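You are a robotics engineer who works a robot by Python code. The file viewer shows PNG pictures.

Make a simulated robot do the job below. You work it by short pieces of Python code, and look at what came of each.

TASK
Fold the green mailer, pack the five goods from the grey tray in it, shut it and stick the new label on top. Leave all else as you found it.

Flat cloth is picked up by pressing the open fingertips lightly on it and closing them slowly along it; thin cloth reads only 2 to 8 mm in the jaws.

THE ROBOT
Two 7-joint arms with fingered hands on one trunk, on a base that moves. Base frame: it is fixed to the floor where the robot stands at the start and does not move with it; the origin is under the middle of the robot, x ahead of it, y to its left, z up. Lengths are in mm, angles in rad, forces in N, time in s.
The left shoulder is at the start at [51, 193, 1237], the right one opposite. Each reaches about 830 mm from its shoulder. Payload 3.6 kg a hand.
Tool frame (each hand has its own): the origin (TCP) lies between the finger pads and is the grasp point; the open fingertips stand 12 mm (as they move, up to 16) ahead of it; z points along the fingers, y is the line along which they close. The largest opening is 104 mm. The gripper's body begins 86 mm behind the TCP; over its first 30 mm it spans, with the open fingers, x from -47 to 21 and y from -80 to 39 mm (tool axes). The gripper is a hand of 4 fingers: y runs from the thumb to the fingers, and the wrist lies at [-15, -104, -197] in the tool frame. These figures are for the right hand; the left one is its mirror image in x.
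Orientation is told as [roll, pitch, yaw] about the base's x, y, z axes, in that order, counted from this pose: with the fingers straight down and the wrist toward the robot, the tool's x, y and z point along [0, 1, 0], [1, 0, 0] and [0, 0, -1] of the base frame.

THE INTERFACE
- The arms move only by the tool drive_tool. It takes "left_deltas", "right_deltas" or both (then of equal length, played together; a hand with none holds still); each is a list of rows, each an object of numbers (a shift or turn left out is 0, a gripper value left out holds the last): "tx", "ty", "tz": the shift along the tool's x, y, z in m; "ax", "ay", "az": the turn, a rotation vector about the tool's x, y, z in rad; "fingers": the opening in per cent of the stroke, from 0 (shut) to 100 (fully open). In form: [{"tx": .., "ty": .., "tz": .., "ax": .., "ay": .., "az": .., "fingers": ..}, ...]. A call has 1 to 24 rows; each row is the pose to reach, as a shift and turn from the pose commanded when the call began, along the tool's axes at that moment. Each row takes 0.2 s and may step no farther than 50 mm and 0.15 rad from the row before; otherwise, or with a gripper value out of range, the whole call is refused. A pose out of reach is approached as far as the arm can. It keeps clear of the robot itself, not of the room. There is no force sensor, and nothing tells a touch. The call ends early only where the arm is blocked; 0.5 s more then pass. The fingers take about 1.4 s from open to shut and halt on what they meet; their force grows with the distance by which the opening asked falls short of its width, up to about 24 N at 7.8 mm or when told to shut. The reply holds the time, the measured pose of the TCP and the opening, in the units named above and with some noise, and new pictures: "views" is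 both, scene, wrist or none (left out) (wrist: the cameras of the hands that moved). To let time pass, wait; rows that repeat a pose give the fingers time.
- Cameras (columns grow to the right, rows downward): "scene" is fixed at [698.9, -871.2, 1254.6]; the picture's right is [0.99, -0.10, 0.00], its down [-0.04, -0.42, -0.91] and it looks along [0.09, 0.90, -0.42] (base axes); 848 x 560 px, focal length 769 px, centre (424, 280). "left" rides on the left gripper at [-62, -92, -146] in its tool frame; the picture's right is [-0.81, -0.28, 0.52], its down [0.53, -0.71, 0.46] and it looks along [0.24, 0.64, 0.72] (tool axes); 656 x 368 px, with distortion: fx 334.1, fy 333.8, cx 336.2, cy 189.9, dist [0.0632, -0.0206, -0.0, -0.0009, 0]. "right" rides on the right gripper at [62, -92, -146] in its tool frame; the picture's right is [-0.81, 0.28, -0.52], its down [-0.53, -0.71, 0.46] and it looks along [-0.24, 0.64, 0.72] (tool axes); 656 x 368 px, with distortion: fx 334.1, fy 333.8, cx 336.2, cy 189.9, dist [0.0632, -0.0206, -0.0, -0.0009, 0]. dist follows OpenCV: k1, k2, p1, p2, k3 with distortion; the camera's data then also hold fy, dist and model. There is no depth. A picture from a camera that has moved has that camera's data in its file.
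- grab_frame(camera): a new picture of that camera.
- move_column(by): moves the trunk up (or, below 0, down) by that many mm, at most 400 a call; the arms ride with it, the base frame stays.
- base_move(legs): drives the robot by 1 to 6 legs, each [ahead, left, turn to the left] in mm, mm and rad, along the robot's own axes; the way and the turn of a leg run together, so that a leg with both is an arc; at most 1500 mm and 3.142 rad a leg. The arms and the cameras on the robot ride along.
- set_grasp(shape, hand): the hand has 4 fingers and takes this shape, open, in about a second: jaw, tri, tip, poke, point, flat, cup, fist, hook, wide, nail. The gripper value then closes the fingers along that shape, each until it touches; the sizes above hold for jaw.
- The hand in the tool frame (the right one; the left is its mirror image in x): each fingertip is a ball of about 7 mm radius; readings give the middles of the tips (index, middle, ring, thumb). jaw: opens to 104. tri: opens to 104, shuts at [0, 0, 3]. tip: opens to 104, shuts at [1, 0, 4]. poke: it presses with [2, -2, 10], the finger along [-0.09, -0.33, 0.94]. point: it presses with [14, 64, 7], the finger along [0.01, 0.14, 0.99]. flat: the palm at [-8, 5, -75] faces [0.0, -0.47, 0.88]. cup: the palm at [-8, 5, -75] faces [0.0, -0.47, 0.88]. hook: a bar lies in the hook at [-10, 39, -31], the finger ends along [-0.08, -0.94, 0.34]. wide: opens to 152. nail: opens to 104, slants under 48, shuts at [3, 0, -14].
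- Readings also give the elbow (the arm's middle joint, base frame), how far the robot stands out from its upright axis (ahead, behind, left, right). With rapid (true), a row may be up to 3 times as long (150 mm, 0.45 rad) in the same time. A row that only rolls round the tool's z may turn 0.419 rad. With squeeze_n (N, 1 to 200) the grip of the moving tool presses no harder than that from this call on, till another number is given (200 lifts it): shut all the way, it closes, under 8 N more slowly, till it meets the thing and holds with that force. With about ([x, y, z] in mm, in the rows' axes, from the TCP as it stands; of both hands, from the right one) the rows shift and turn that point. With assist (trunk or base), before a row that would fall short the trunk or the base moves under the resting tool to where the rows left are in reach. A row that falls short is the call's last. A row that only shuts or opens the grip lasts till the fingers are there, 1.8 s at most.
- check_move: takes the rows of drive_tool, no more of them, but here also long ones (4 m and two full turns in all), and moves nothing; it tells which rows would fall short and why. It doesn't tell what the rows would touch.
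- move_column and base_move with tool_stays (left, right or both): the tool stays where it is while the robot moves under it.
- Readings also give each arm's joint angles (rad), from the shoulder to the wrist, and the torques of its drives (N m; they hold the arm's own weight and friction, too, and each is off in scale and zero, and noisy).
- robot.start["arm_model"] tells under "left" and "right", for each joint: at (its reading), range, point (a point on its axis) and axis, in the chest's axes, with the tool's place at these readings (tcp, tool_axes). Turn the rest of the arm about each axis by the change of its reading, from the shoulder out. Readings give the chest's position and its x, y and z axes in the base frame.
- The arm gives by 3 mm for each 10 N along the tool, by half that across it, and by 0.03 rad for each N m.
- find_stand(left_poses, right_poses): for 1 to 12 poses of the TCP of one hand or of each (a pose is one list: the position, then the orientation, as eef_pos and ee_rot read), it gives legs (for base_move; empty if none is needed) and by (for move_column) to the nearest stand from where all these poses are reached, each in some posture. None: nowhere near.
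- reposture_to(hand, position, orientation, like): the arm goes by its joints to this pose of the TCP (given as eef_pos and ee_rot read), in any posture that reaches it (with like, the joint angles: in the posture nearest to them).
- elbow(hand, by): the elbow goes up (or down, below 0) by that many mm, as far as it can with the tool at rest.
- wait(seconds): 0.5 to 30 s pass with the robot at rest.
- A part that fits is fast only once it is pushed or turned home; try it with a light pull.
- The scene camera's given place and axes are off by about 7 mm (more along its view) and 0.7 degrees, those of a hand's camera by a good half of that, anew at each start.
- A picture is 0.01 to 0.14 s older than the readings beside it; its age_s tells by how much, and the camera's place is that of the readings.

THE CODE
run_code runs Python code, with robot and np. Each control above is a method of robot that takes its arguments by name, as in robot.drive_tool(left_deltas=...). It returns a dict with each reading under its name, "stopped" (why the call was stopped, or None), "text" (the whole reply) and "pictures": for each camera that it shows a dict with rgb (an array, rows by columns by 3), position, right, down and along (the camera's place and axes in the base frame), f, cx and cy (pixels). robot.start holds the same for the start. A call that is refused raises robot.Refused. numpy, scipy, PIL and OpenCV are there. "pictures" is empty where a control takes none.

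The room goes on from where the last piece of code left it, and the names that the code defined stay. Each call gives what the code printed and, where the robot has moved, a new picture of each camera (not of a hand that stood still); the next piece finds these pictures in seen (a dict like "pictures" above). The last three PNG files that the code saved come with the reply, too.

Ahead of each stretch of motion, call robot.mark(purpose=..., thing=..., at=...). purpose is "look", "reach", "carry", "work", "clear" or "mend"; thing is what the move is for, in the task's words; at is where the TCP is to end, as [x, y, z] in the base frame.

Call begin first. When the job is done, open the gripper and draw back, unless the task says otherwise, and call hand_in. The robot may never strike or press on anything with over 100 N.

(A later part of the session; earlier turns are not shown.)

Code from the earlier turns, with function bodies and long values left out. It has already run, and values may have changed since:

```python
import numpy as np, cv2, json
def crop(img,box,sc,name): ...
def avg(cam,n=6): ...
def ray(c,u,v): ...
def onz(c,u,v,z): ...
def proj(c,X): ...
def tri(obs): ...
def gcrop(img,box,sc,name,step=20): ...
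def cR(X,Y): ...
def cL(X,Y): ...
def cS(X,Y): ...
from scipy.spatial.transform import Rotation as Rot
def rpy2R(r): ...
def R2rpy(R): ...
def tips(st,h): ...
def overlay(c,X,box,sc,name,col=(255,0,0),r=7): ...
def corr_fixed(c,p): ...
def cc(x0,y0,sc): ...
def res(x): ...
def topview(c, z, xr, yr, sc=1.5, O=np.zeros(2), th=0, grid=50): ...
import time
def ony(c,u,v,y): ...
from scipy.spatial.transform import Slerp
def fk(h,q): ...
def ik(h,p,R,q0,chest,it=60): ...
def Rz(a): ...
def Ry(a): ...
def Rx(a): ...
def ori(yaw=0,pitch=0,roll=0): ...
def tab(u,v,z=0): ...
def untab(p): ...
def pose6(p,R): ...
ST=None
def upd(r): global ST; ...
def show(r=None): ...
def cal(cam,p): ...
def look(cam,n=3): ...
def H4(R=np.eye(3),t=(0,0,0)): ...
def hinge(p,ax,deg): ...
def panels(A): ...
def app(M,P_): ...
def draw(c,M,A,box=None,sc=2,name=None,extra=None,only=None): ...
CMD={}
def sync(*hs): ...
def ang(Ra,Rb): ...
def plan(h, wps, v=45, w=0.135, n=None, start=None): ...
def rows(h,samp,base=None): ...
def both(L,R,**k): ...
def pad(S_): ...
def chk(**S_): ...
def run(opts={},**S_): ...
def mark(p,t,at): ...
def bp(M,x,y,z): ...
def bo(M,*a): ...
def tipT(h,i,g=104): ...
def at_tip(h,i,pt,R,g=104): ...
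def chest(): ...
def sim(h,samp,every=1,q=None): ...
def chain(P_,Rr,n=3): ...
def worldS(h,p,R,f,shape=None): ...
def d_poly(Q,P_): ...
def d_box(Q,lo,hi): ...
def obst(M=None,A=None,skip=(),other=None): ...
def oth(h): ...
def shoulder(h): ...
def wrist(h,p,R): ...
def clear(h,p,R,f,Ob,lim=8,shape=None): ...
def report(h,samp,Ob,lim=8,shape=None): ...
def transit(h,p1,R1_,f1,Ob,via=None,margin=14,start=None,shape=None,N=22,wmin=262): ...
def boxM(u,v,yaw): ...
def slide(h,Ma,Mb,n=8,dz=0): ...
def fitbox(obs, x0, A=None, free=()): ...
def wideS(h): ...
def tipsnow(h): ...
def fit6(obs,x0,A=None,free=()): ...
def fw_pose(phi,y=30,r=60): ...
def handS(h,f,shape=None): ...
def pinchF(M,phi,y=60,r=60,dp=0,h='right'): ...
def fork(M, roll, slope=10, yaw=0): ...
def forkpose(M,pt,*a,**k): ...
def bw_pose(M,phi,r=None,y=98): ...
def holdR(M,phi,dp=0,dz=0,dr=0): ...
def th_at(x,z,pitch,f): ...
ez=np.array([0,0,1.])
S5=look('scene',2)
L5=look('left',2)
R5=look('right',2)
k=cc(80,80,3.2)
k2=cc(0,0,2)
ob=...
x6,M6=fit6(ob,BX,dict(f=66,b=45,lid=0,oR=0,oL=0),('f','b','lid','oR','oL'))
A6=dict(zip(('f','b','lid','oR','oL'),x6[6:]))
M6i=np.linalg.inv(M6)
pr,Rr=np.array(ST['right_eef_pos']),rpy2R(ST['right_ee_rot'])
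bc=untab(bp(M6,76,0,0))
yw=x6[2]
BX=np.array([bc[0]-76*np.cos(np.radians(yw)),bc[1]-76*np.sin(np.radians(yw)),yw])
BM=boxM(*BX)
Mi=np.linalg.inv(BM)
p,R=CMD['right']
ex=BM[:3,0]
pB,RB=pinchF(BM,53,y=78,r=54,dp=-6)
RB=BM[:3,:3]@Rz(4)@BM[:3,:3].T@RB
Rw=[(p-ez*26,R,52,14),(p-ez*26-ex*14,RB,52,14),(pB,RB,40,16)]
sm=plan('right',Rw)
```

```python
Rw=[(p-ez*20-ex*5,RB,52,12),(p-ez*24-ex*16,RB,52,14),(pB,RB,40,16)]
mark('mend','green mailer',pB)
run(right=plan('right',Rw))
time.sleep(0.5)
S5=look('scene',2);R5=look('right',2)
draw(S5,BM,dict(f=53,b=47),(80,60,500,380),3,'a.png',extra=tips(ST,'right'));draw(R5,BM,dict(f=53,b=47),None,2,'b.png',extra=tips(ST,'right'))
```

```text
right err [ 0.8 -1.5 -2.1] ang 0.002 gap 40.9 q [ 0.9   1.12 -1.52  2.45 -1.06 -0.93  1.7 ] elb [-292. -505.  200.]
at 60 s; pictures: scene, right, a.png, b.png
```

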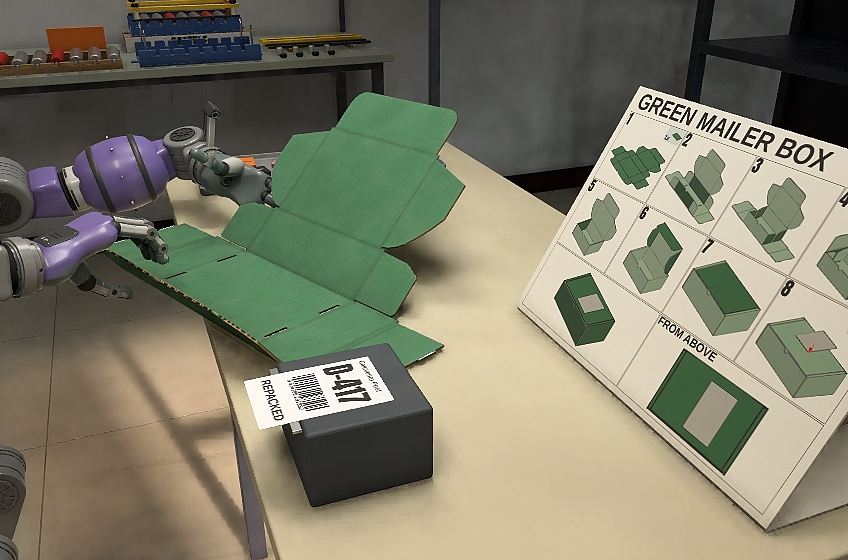

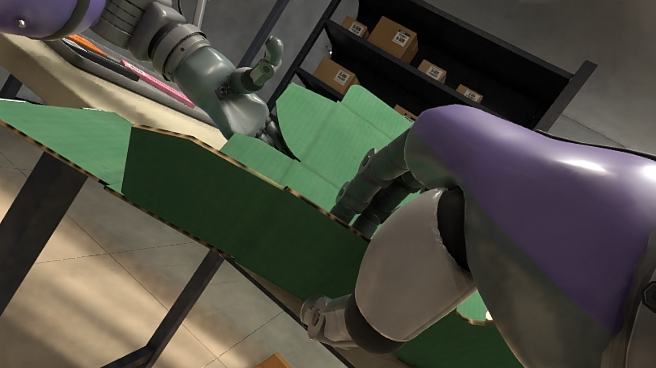

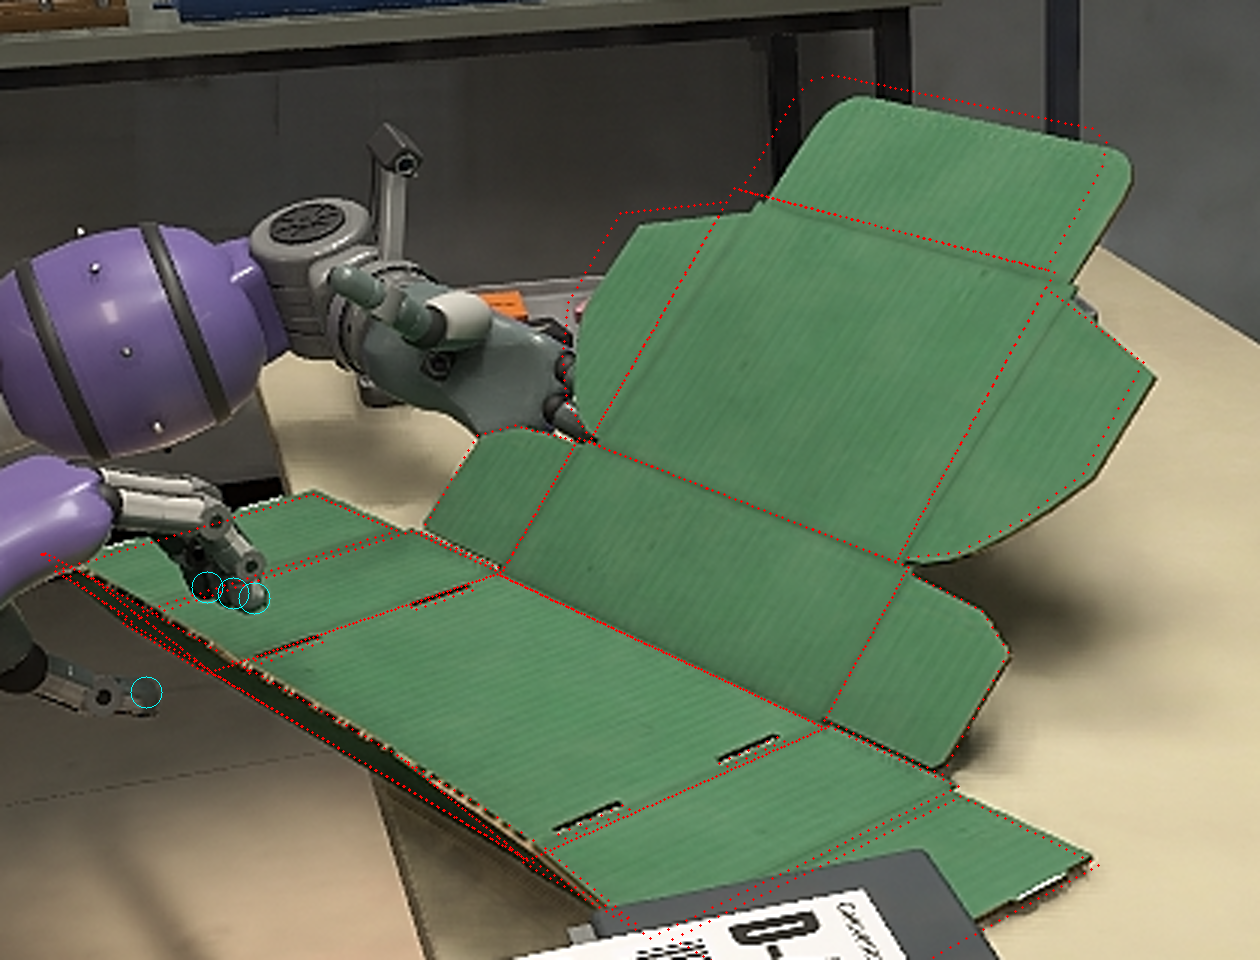

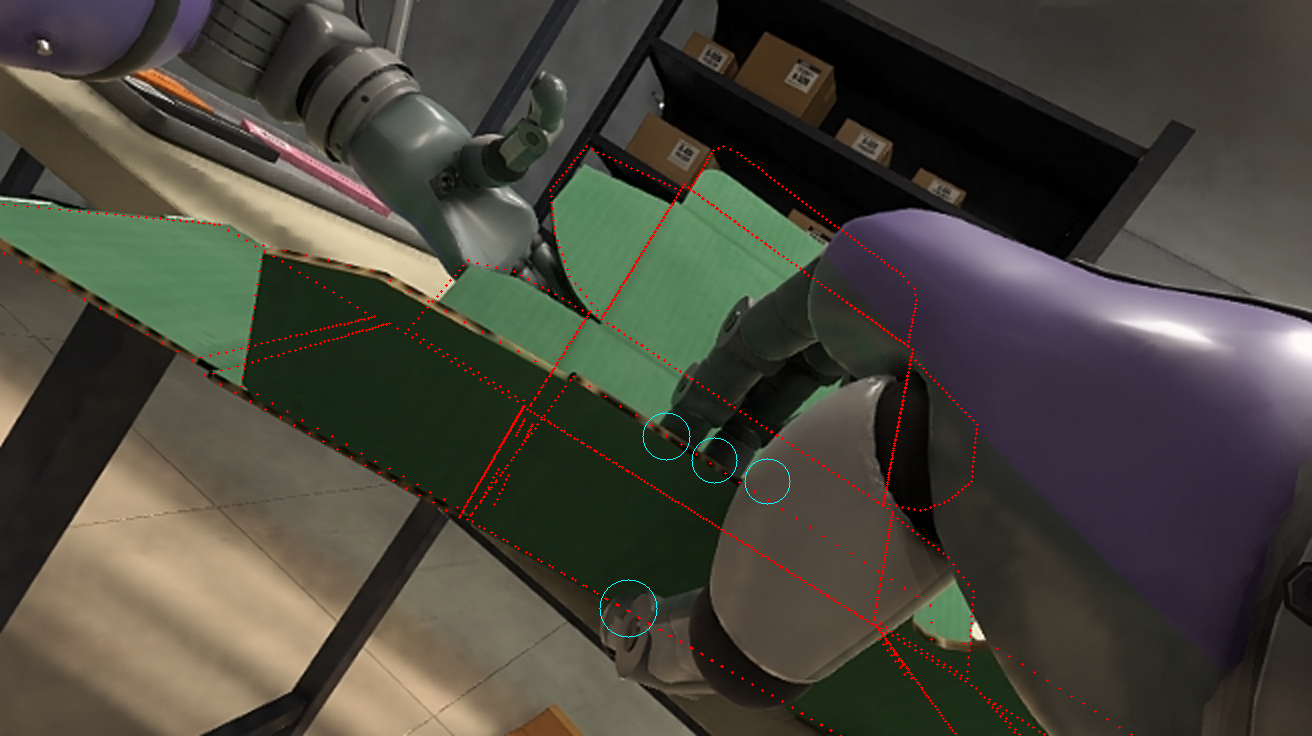

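```python
p,R=CMD['right']
G=np.linalg.inv(BM@hinge((-76,0,0),(0,1,0),53))@H4(R,p)
BX2=np.array([128,-112,20.]);BM2=boxM(*BX2)
mark('carry','green mailer',holdR(BM2,50)[0])
run(right=[(p,R,0)]);print(ST['right_fingertips'])
smR=[];smL=[]
pl0=np.linalg.inv(BM)@H4(CMD['left'][1],CMD['left'][0]);a_=bw_pose(BM,44,r=69,y=97);pl1=np.linalg.inv(BM)@H4(a_[1],a_[0])
sl=Slerp([0,1],Rot.from_matrix(np.array([pl0[:3,:3],pl1[:3,:3]])))
for t in np.linspace(0,1,7)[1:]:
    t=t*t*(3-2*t);M=boxM(*(BX*(1-t)+BX2*t))
    smR.append(holdR(M,53-3*t,dr=2*t*t,dz=3*np.sin(np.pi*t)))
    T=M@H4(sl(t).as_matrix(),pl0[:3,3]*(1-t)+pl1[:3,3]*t);smL.append((T[:3,3],T[:3,:3],100))
chk(left=smL,right=smR);report('left',smL[-1:],obst(BM2,dict(f=50,b=46)))
run(left=smL,right=smR)
S5=look('scene',2);R5=look('right',2)
draw(S5,BM2,dict(f=50,b=46),(100,60,520,380),3,'a.png',extra=tips(ST,'left'));draw(R5,BM2,dict(f=50,b=46),None,2,'b.png',extra=tips(ST,'right'))
```

```text
right err [ 1.1 -1.3 -1.6] ang 0.004 gap 0.3 q [ 0.9   1.12 -1.52  2.45 -1.06 -0.93  1.7 ] elb [-293. -502.  200.]
[[6.6, 4.8, 4.3], [-11.4, 6.1, 2.6], [-28.1, 4.3, 0.7], [-0.1, -7.9, 2.8]]
6 rows: every row is in reach
left fingertips at the last pose, as now bent (base frame): [[679.0, 249.0, 850.0], [669.0, 241.0, 839.0], [658.0, 238.0, 826.0], [551.0, 266.0, 954.0]]
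right fingertips at the last pose, as now bent (base frame): [[486.0, 93.0, 841.0], [497.0, 80.0, 842.0], [505.0, 65.0, 842.0], [482.0, 82.0, 832.0]]
   1 [169.  41. 107.] W528 b:f2_9 2, lid:f0_9 6, bL:palm -13, dL:f0_1 6
left err [-2.2 -1.5 -2.1] ang 0.010 gap 151.9 q [ 1.    0.22  0.02  1.16  1.61 -1.34  0.94] elb [-184.  218.   98.]
right err [-0.2 -2.1  0.6] ang 0.009 gap 0.0 q [ 0.99  0.88 -1.46  2.29 -0.92 -1.    1.6 ] elb [-251. -455.  159.]
at 63 s; pictures: scene, right, left, a.png, b.png
```

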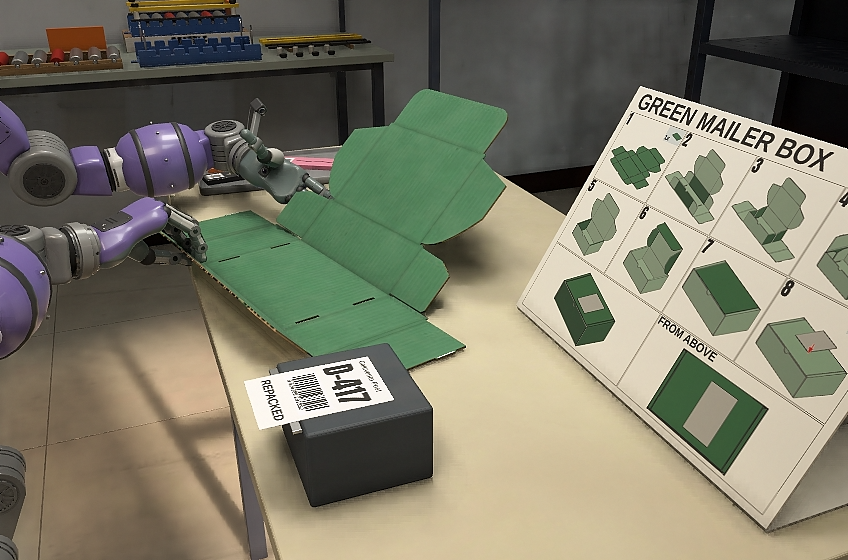

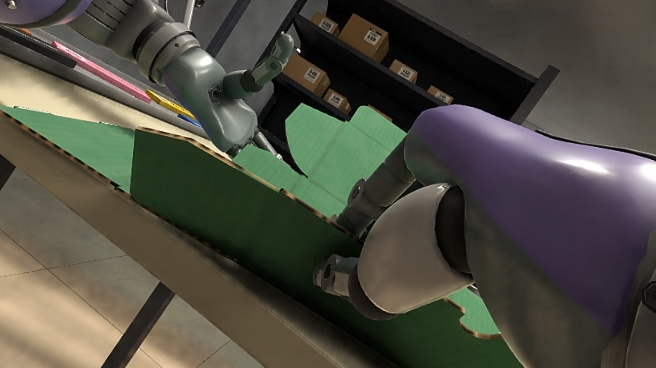

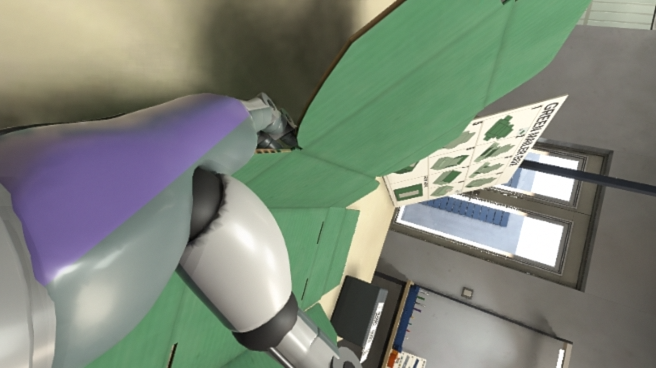

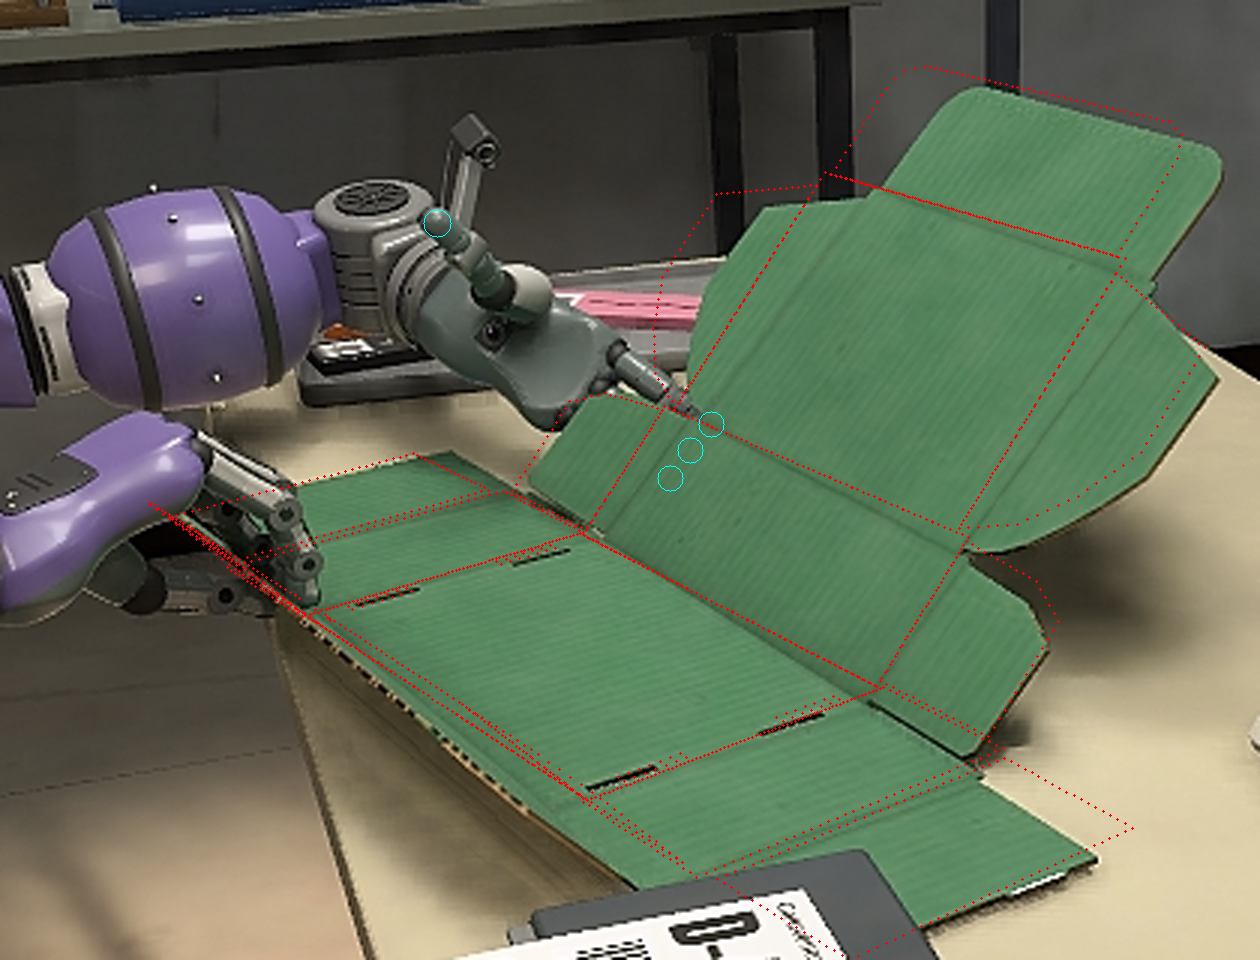

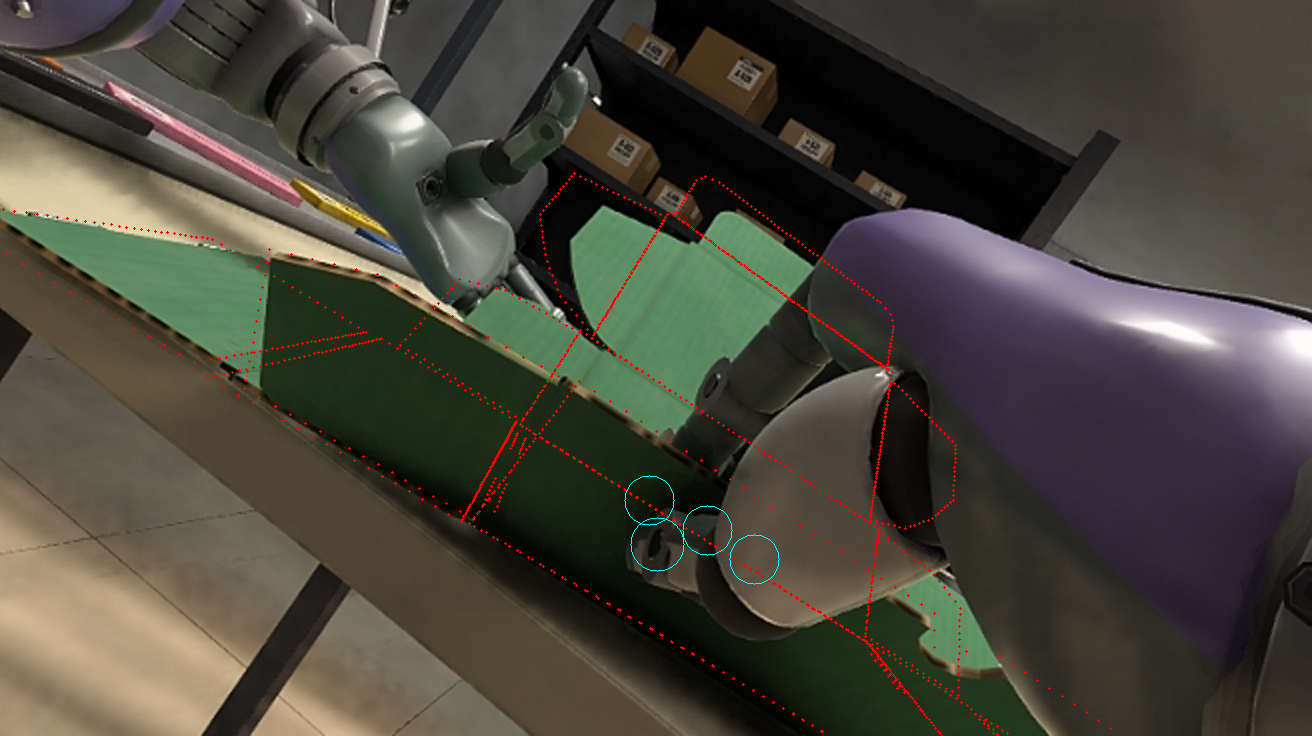

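```python
k=cc(100,60,3)
ob=[(S5,k(1152,282),'lid',1),(S5,k(1217,379),'dR',4),(S5,k(764,210),'dL',4),(S5,k(964,550),'dR',0),(S5,k(870,703),None,(78,-119,1)),(S5,k(1096,858),'iR',2),(S5,k(791,724),None,(40.5,-114,1)),(S5,k(541,557),None,(40.5,114,1)),(S5,k(621,778),None,(-40.5,-114,1)),(S5,k(388,597),None,(-40.5,114,1)),(R5,k2(270,257),'fL',2),(R5,k2(562,381),'f',2)]
x6=fitbox(ob,BX2,dict(f=50,b=44,lid=-2),('f','b','lid'))
BX=x6[:3];BM=boxM(*BX);Mi=np.linalg.inv(BM)
def rb(a): return np.interp(a,[45,70,100,170],[67,63,58,58])
sm=plan('left',[(*bw_pose(BM,a,y=95,r=rb(a)),11) for a in range(48,106,7)])
mark('work','green mailer',sm[-1][0])
run(left=sm);time.sleep(.3)
print(ST['right_joint torques'],ST['left_joint torques'])
S5=look('scene',2)
draw(S5,BM,dict(f=x6[3],b=104),(100,20,520,380),2.8,'a.png',extra=tips(ST,'left'))
```

```text
[ 124.2 -120.3   15.5   47.2   43.4    0.9] res [-1.2  1.6  0.4  0.1 -0.8 -0.6 -0.6  0.7  0.7  0.6  1.5  2.   0.6  0.2
  0.2  0.3  1.4  0.5  0.3  0.3  0.  -2.2 -0.6  0.8]
left err [-2.3  0.2 -1.8] ang 0.004 gap 151.6 q [ 0.91  0.22 -0.02  1.34  1.6  -1.42  0.25] elb [-207.  220.   81.]
[4.84, 4.59, 3.76, 7.56, -0.13, 0.06, -0.04] [10.89, 1.61, 0.26, 3.86, 1.03, -0.69, 0.01]
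at 66 s; pictures: scene, left, a.png
```

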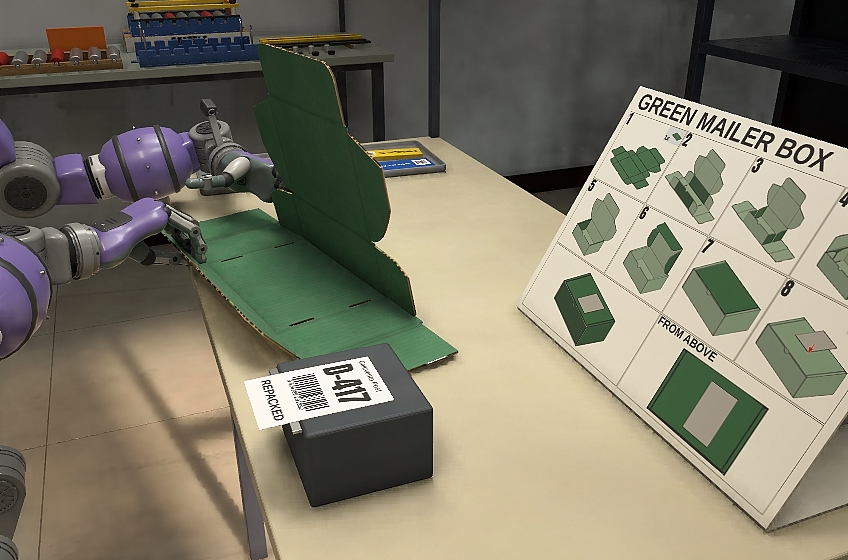

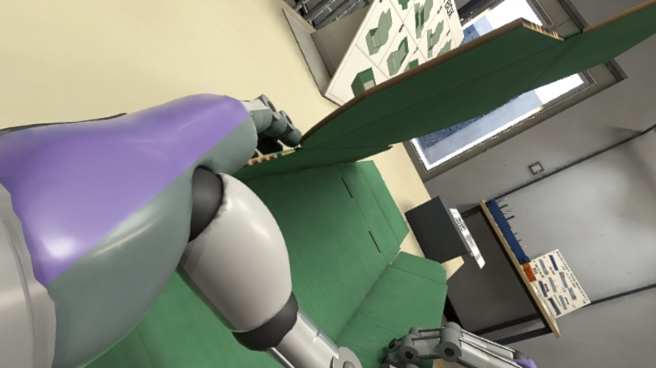

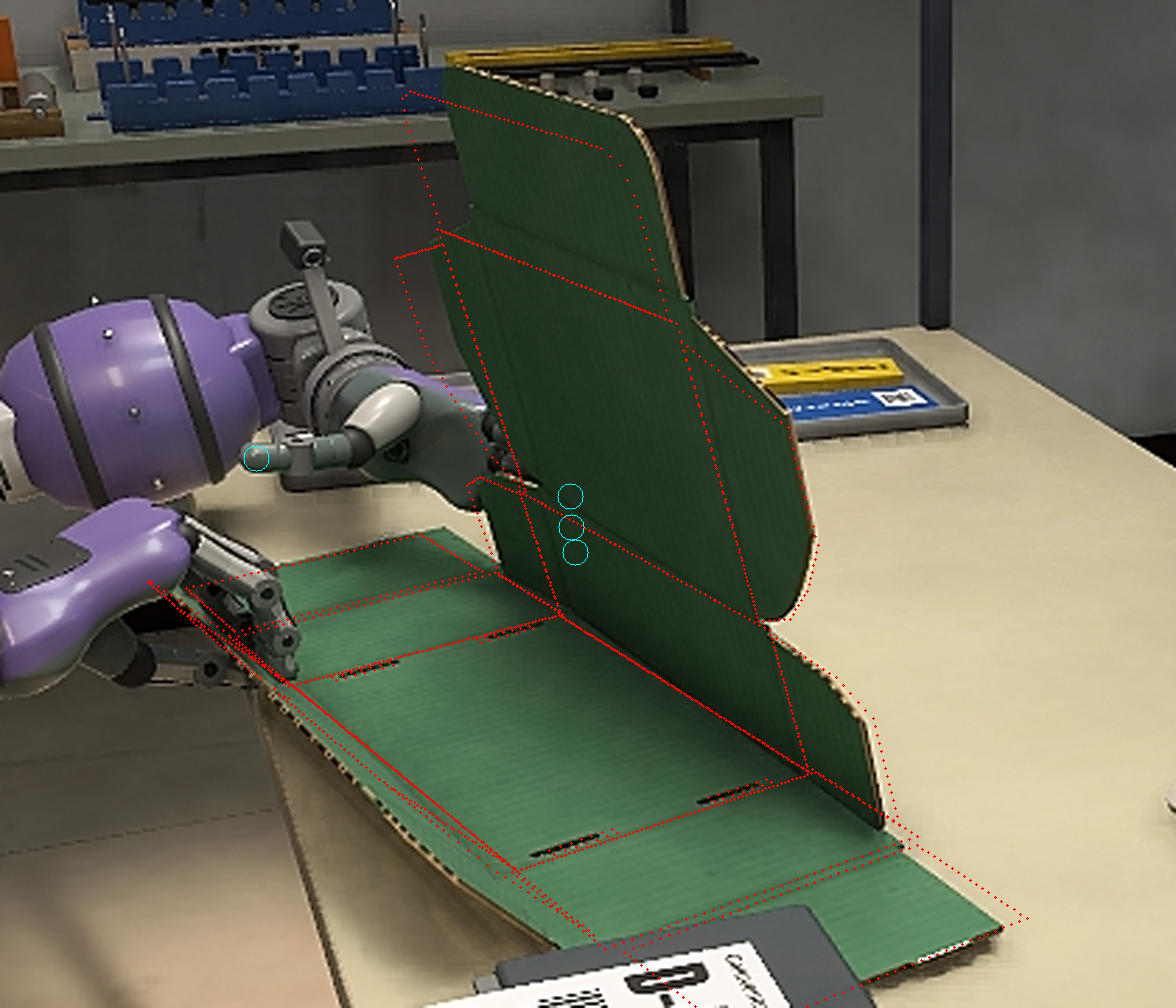

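```python
sm=plan('left',[(*bw_pose(BM,a,y=95,r=58),11) for a in range(110,144,8)])
run(left=sm);time.sleep(.3)
S5=look('scene',2);L5=look('left',2)
draw(S5,BM,dict(f=47,b=142),(80,40,500,380),2.8,'a.png',extra=tips(ST,'left'));draw(L5,BM,dict(f=47,b=142),None,2,'b.png',extra=tips(ST,'left'))
```

```text
left err [ 1.6  0.9 -0.9] ang 0.016 gap 151.3 q [ 0.81  0.25 -0.04  1.52  1.52 -1.39  0.22] elb [-237.  225.   72.]
at 67 s; pictures: scene, left, a.png, b.png
```

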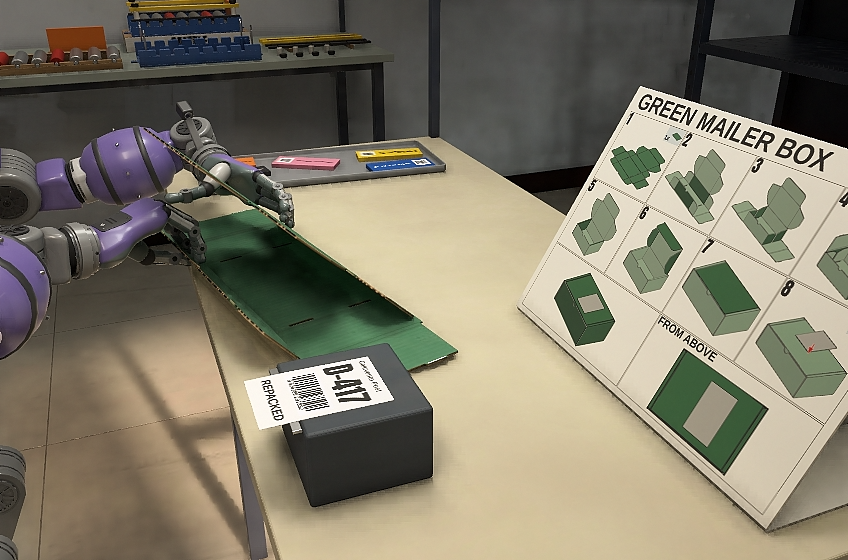

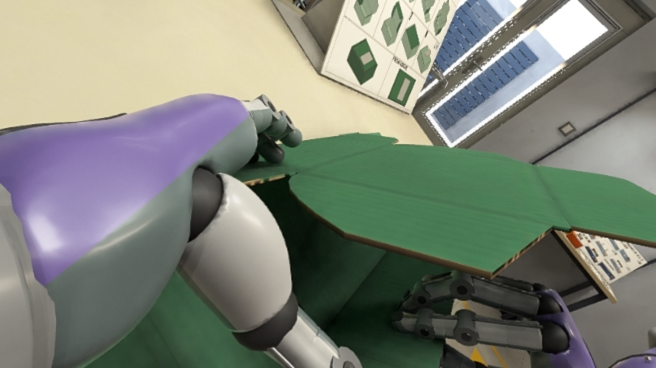

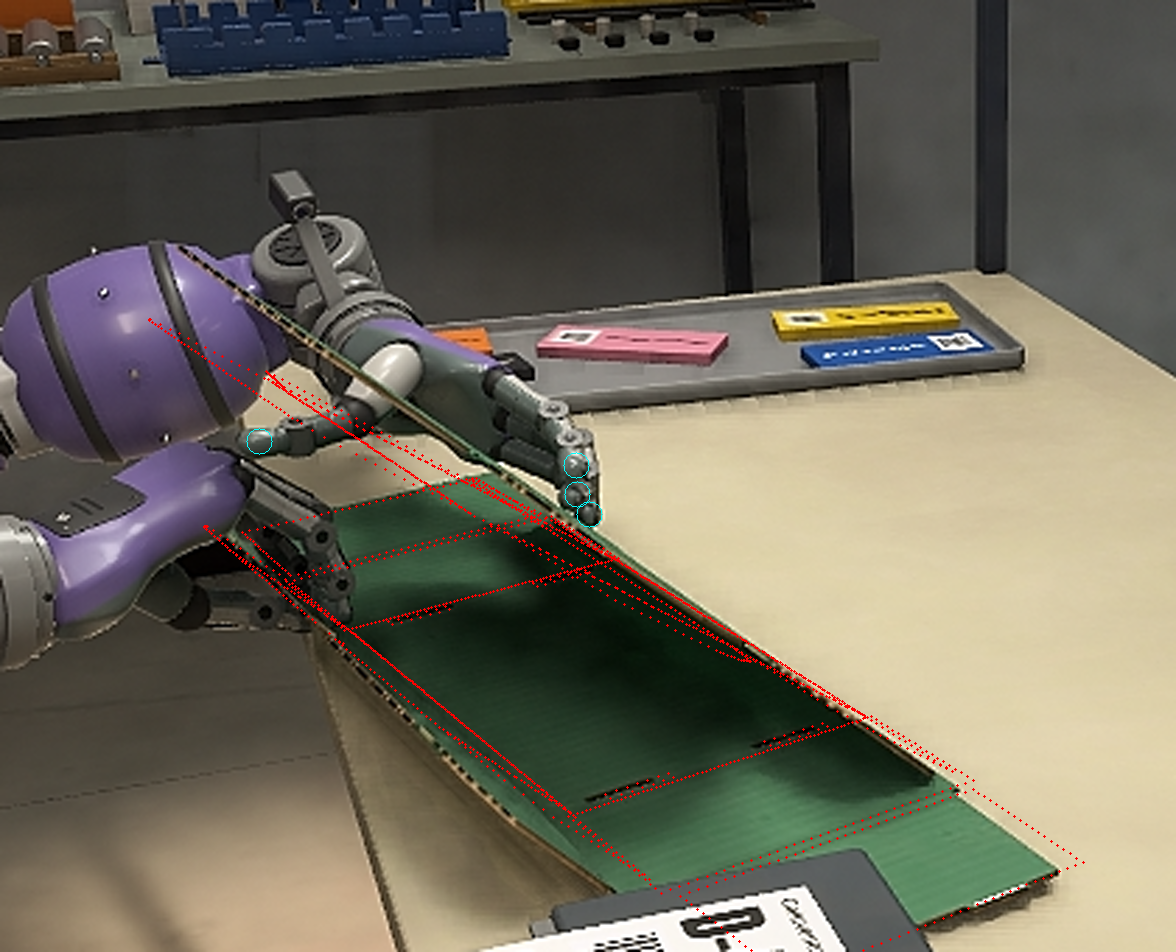

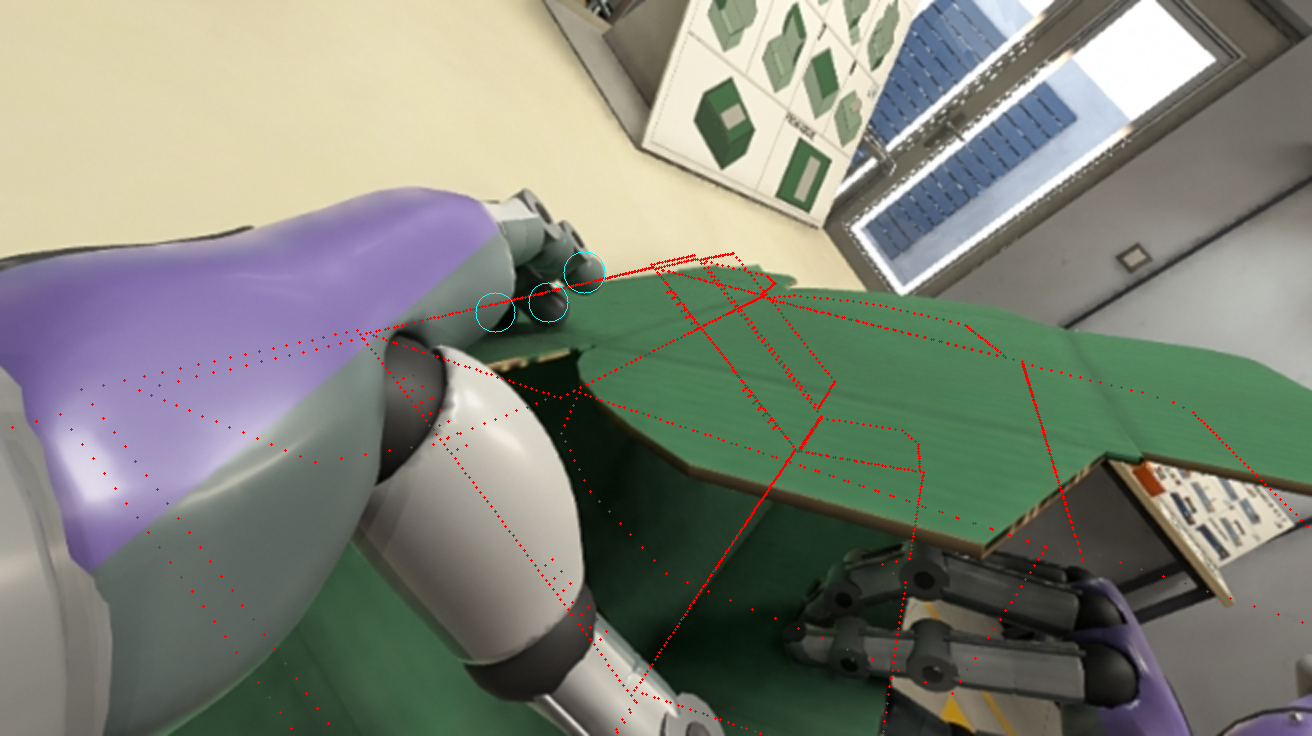

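```python
BX=np.array([122.5,-122,13.5]);BM=boxM(*BX);Mi=np.linalg.inv(BM)
sm1=plan('left',[(*bw_pose(BM,a,y=95,r=58),9) for a in (146,150)])
p,R=CMD['right'];wd=BM[:3,:3]@np.array([-np.cos(np.radians(42)),0,np.sin(np.radians(42))])
Rs=bo(BM,45,-48);ps=at_tip('right',2,bp(BM,-245,-30,25),Rs,104)
Ob=obst(BM,dict(f=48,b=142),other=oth('left'))
st=(p+wd*34-BM[:3,0]*6,R,45)
Rw=[(p,R,30),(*st,20)]+transit('right',ps,Rs,100,Ob,start=st,margin=18)
smR=plan('right',Rw);chk(right=smR);report('right',smR,Ob,12)
print(clear('right',ps,Rs,100,obst(BM,dict(f=30,b=172)),25))
for a in (160,170,178): print(a,clear('left',*bw_pose(BM,a,y=95,r=58),obst(BM,dict(f=40,b=a-8)),12))
```

```text
right transit worst 0.3
9 rows: every row is in reach
right fingertips at the last pose, as now bent (base frame): [[376.0, -95.0, 781.0], [392.0, -103.0, 782.0], [406.0, -110.0, 782.0], [378.0, -106.0, 774.0]]
   1 [ -2. -76.  41.] W270 f:th_9 6
   2 [ -3. -76.  42.] W269 
   3 [-18. -80.  53.] W252 
   4 [-33. -85.  64.] W237 
   5 [ -49. -112.   59.] W253 
   6 [ -75. -141.   40.] W280 
   7 [-102. -169.   20.] W313 
   8 [-127. -199.    2.] W354 
   9 [-154. -228.  -18.] W394 
W394 tuck:f2_9 24
160 W474 b:f2_9 -7, bL:f2_7 -0, dL:th_5 11
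170 W472 base:f2_9 10, b:f2_9 -7, bL:f2_7 -1, dL:th_6 12
178 W473 table:f2_9 5, base:f2_9 2, b:f2_9 -8, bL:f2_7 -2, oL:f2_6 6
at 67 s; pictures: scene
```

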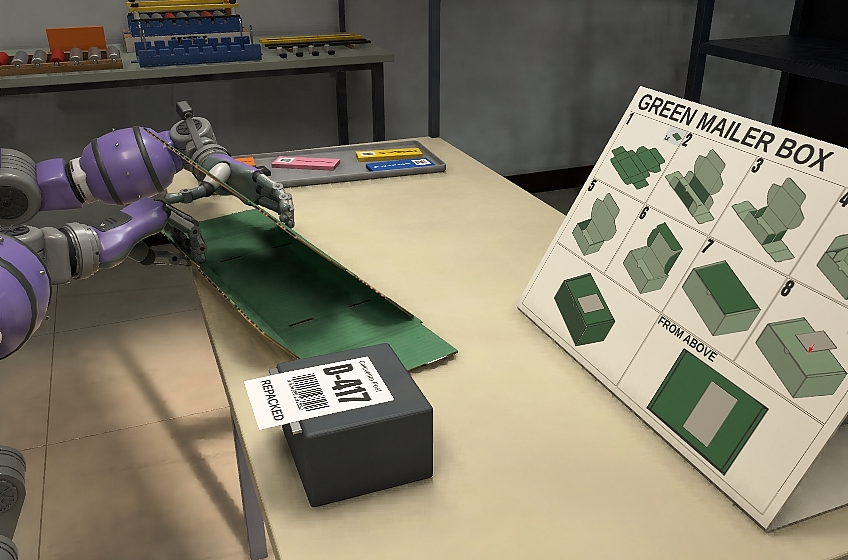

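```python
mark('work','green mailer',sm1[-1][0])
run(left=sm1)
mark('clear','green mailer',ps)
run(right=smR);time.sleep(.3)
S5=look('scene',2);L5=look('left',2)
draw(S5,BM,dict(f=47,b=142),(80,40,500,380),2.8,'a.png',extra=tips(ST,'left'))
```

```text
left err [2.5 2.5 0.4] ang 0.019 gap 151.9 q [ 0.83  0.26 -0.06  1.5   1.52 -1.42  0.18] elb [-232.  227.   71.]
right err [ 0.4 -1.2 -1.7] ang 0.003 gap 96.0 q [ 1.39  1.42 -2.19  1.98 -2.39 -0.94  3.01] elb [-313. -541.  292.]
at 72 s; pictures: scene, right, left, a.png
```

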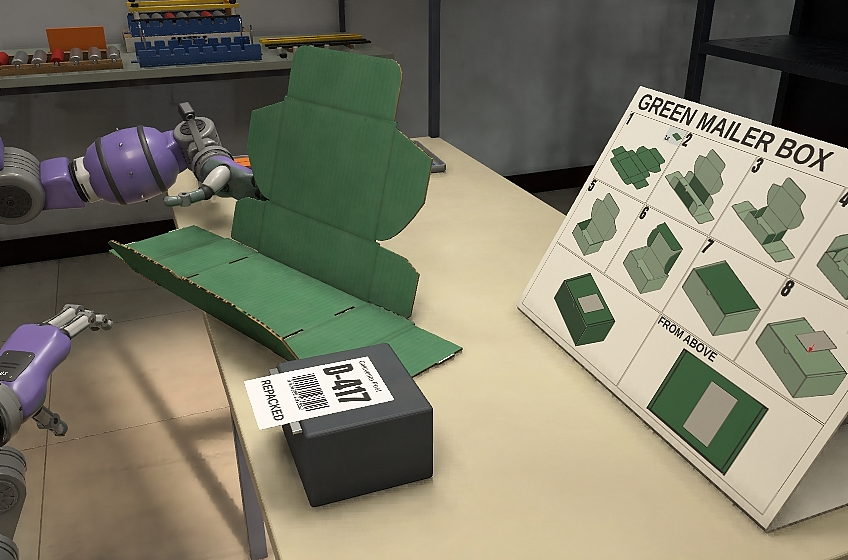

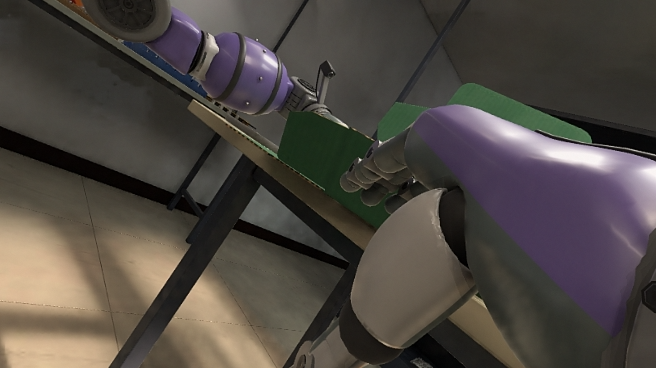

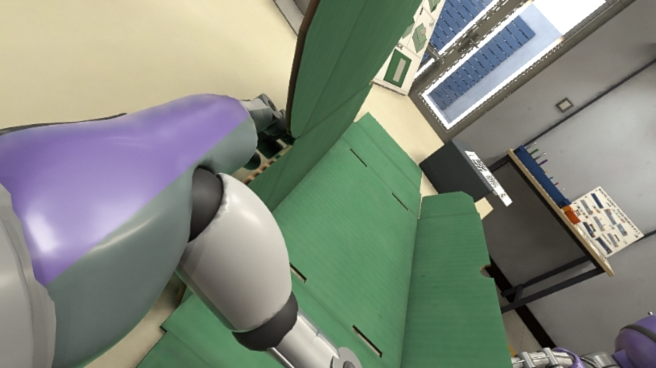

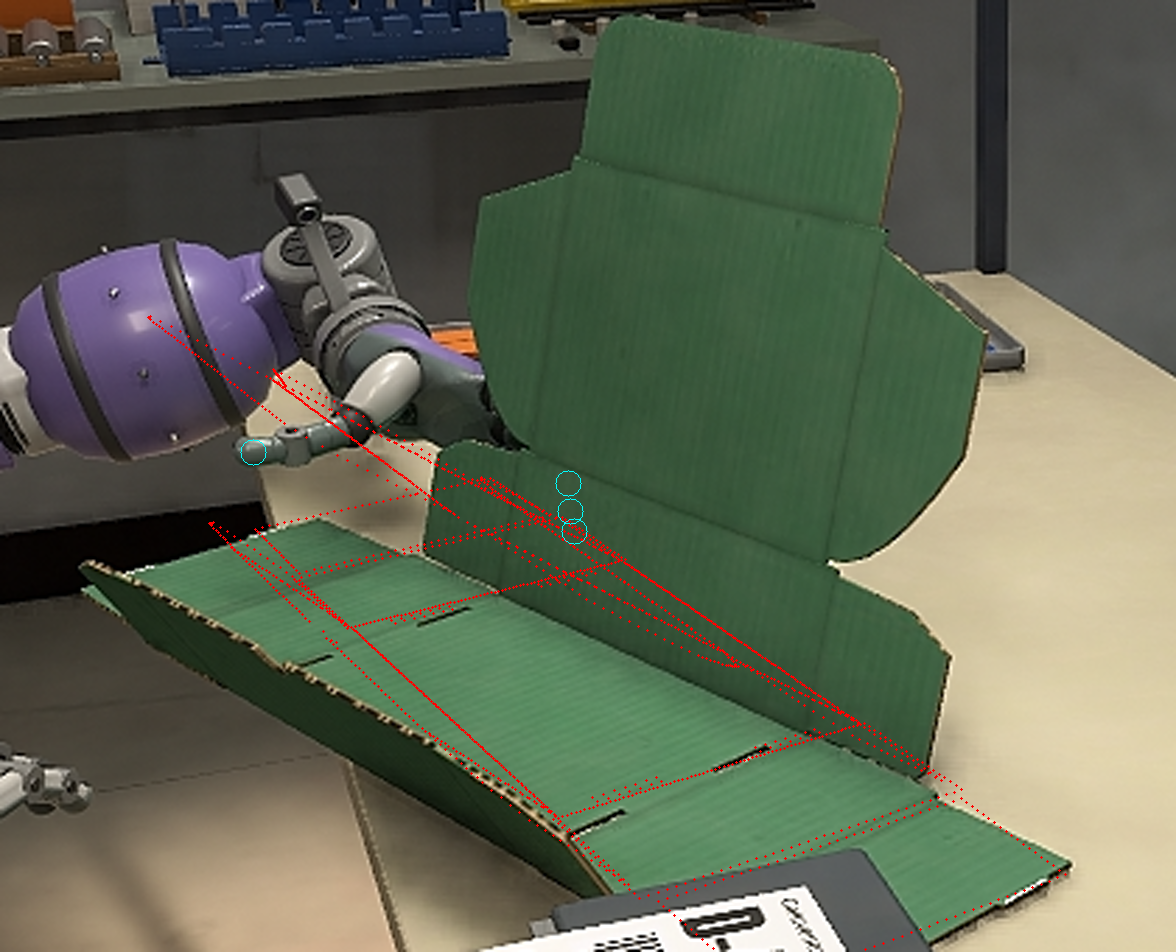

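```python
k=cc(80,40,2.8)
ob=[(S5,k(884,230),'lid',1),(S5,k(984,333),'dR',4),(S5,k(482,198),'dL',4),(S5,k(828,561),'dR',0),(S5,k(948,657),'bR',2),(S5,k(1070,864),'iR',2),(S5,k(741,757),None,(40.5,-114,1)),(S5,k(443,617),None,(40.5,114,1)),(S5,k(597,822),None,(-40.5,-114,1)),(S5,k(321,519),'iL',2),(S5,k(84,566),'fL',2),(S5,k(566,836),'fR',2),(L5,(367,341),None,(-40.5,114,1))]
x6,M6=fit6(ob,(70,-140,28),dict(f=67,b=77,lid=-2),('f','b','lid'))
x6=fitbox(ob,(70,-140,28),dict(f=67,b=77,lid=-2),('f','b','lid'))
BX=x6[:3];BM=boxM(*BX);Mi=np.linalg.inv(BM);AA=dict(zip(('f','b','lid'),x6[3:]))
print('L',app(Mi,tips(ST,'left')).round().tolist(),'R',app(Mi,tips(ST,'right')).round().tolist())
print(clear('left',np.array(ST['left_eef_pos']),rpy2R(ST['left_ee_rot']),100,obst(BM,AA),15))
print([untab(p).round().tolist() for p in app(BM,panels(AA)['base'])])
draw(S5,BM,AA,(80,40,500,380),2.8,'a.png');draw(L5,BM,AA,None,2,'b.png',extra=tips(ST,'left'))
```

```text
[ 7.770e+01 -1.525e+02  2.480e+01  2.200e+00 -1.000e-01 -2.000e-01
  5.990e+01  7.200e+01  2.900e+00] res [-1.   1.4  1.2 -0.3 -0.2  0.   0.  -0.5 -0.4 -1.2  0.6  0.4  0.1  0.2
  0.9 -0.6 -0.8  0.5  0.4  0.2 -0.5 -0.1  0.2 -0.1  0.1  0.3]
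[  78.4 -149.7   25.1   59.6   72.5    2.5] res [-0.9  3.   1.3  1.3 -0.7  0.8 -0.1  0.5 -0.5 -0.3  0.7  1.1  0.4  0.8
  0.8 -0.2 -0.1  1.1 -0.3  0.4 -0.4  0.4  1.6  0.8 -3.1  2.2]
L [[105.0, 88.0, 62.0], [107.0, 91.0, 45.0], [112.0, 97.0, 31.0], [6.0, 222.0, 72.0]] R [[-213.0, 54.0, 19.0], [-202.0, 40.0, 21.0], [-195.0, 24.0, 24.0], [-276.0, 4.0, -66.0]]
W475 b:f0_9 -0, lid:f0_8 5, bL:f0_5 12, dL:f0_1 7
[[60.0, -291.0, 1.0], [198.0, -226.0, 1.0], [96.0, -9.0, 1.0], [-41.0, -73.0, 1.0]]
at 72 s; pictures: a.png, b.png
```

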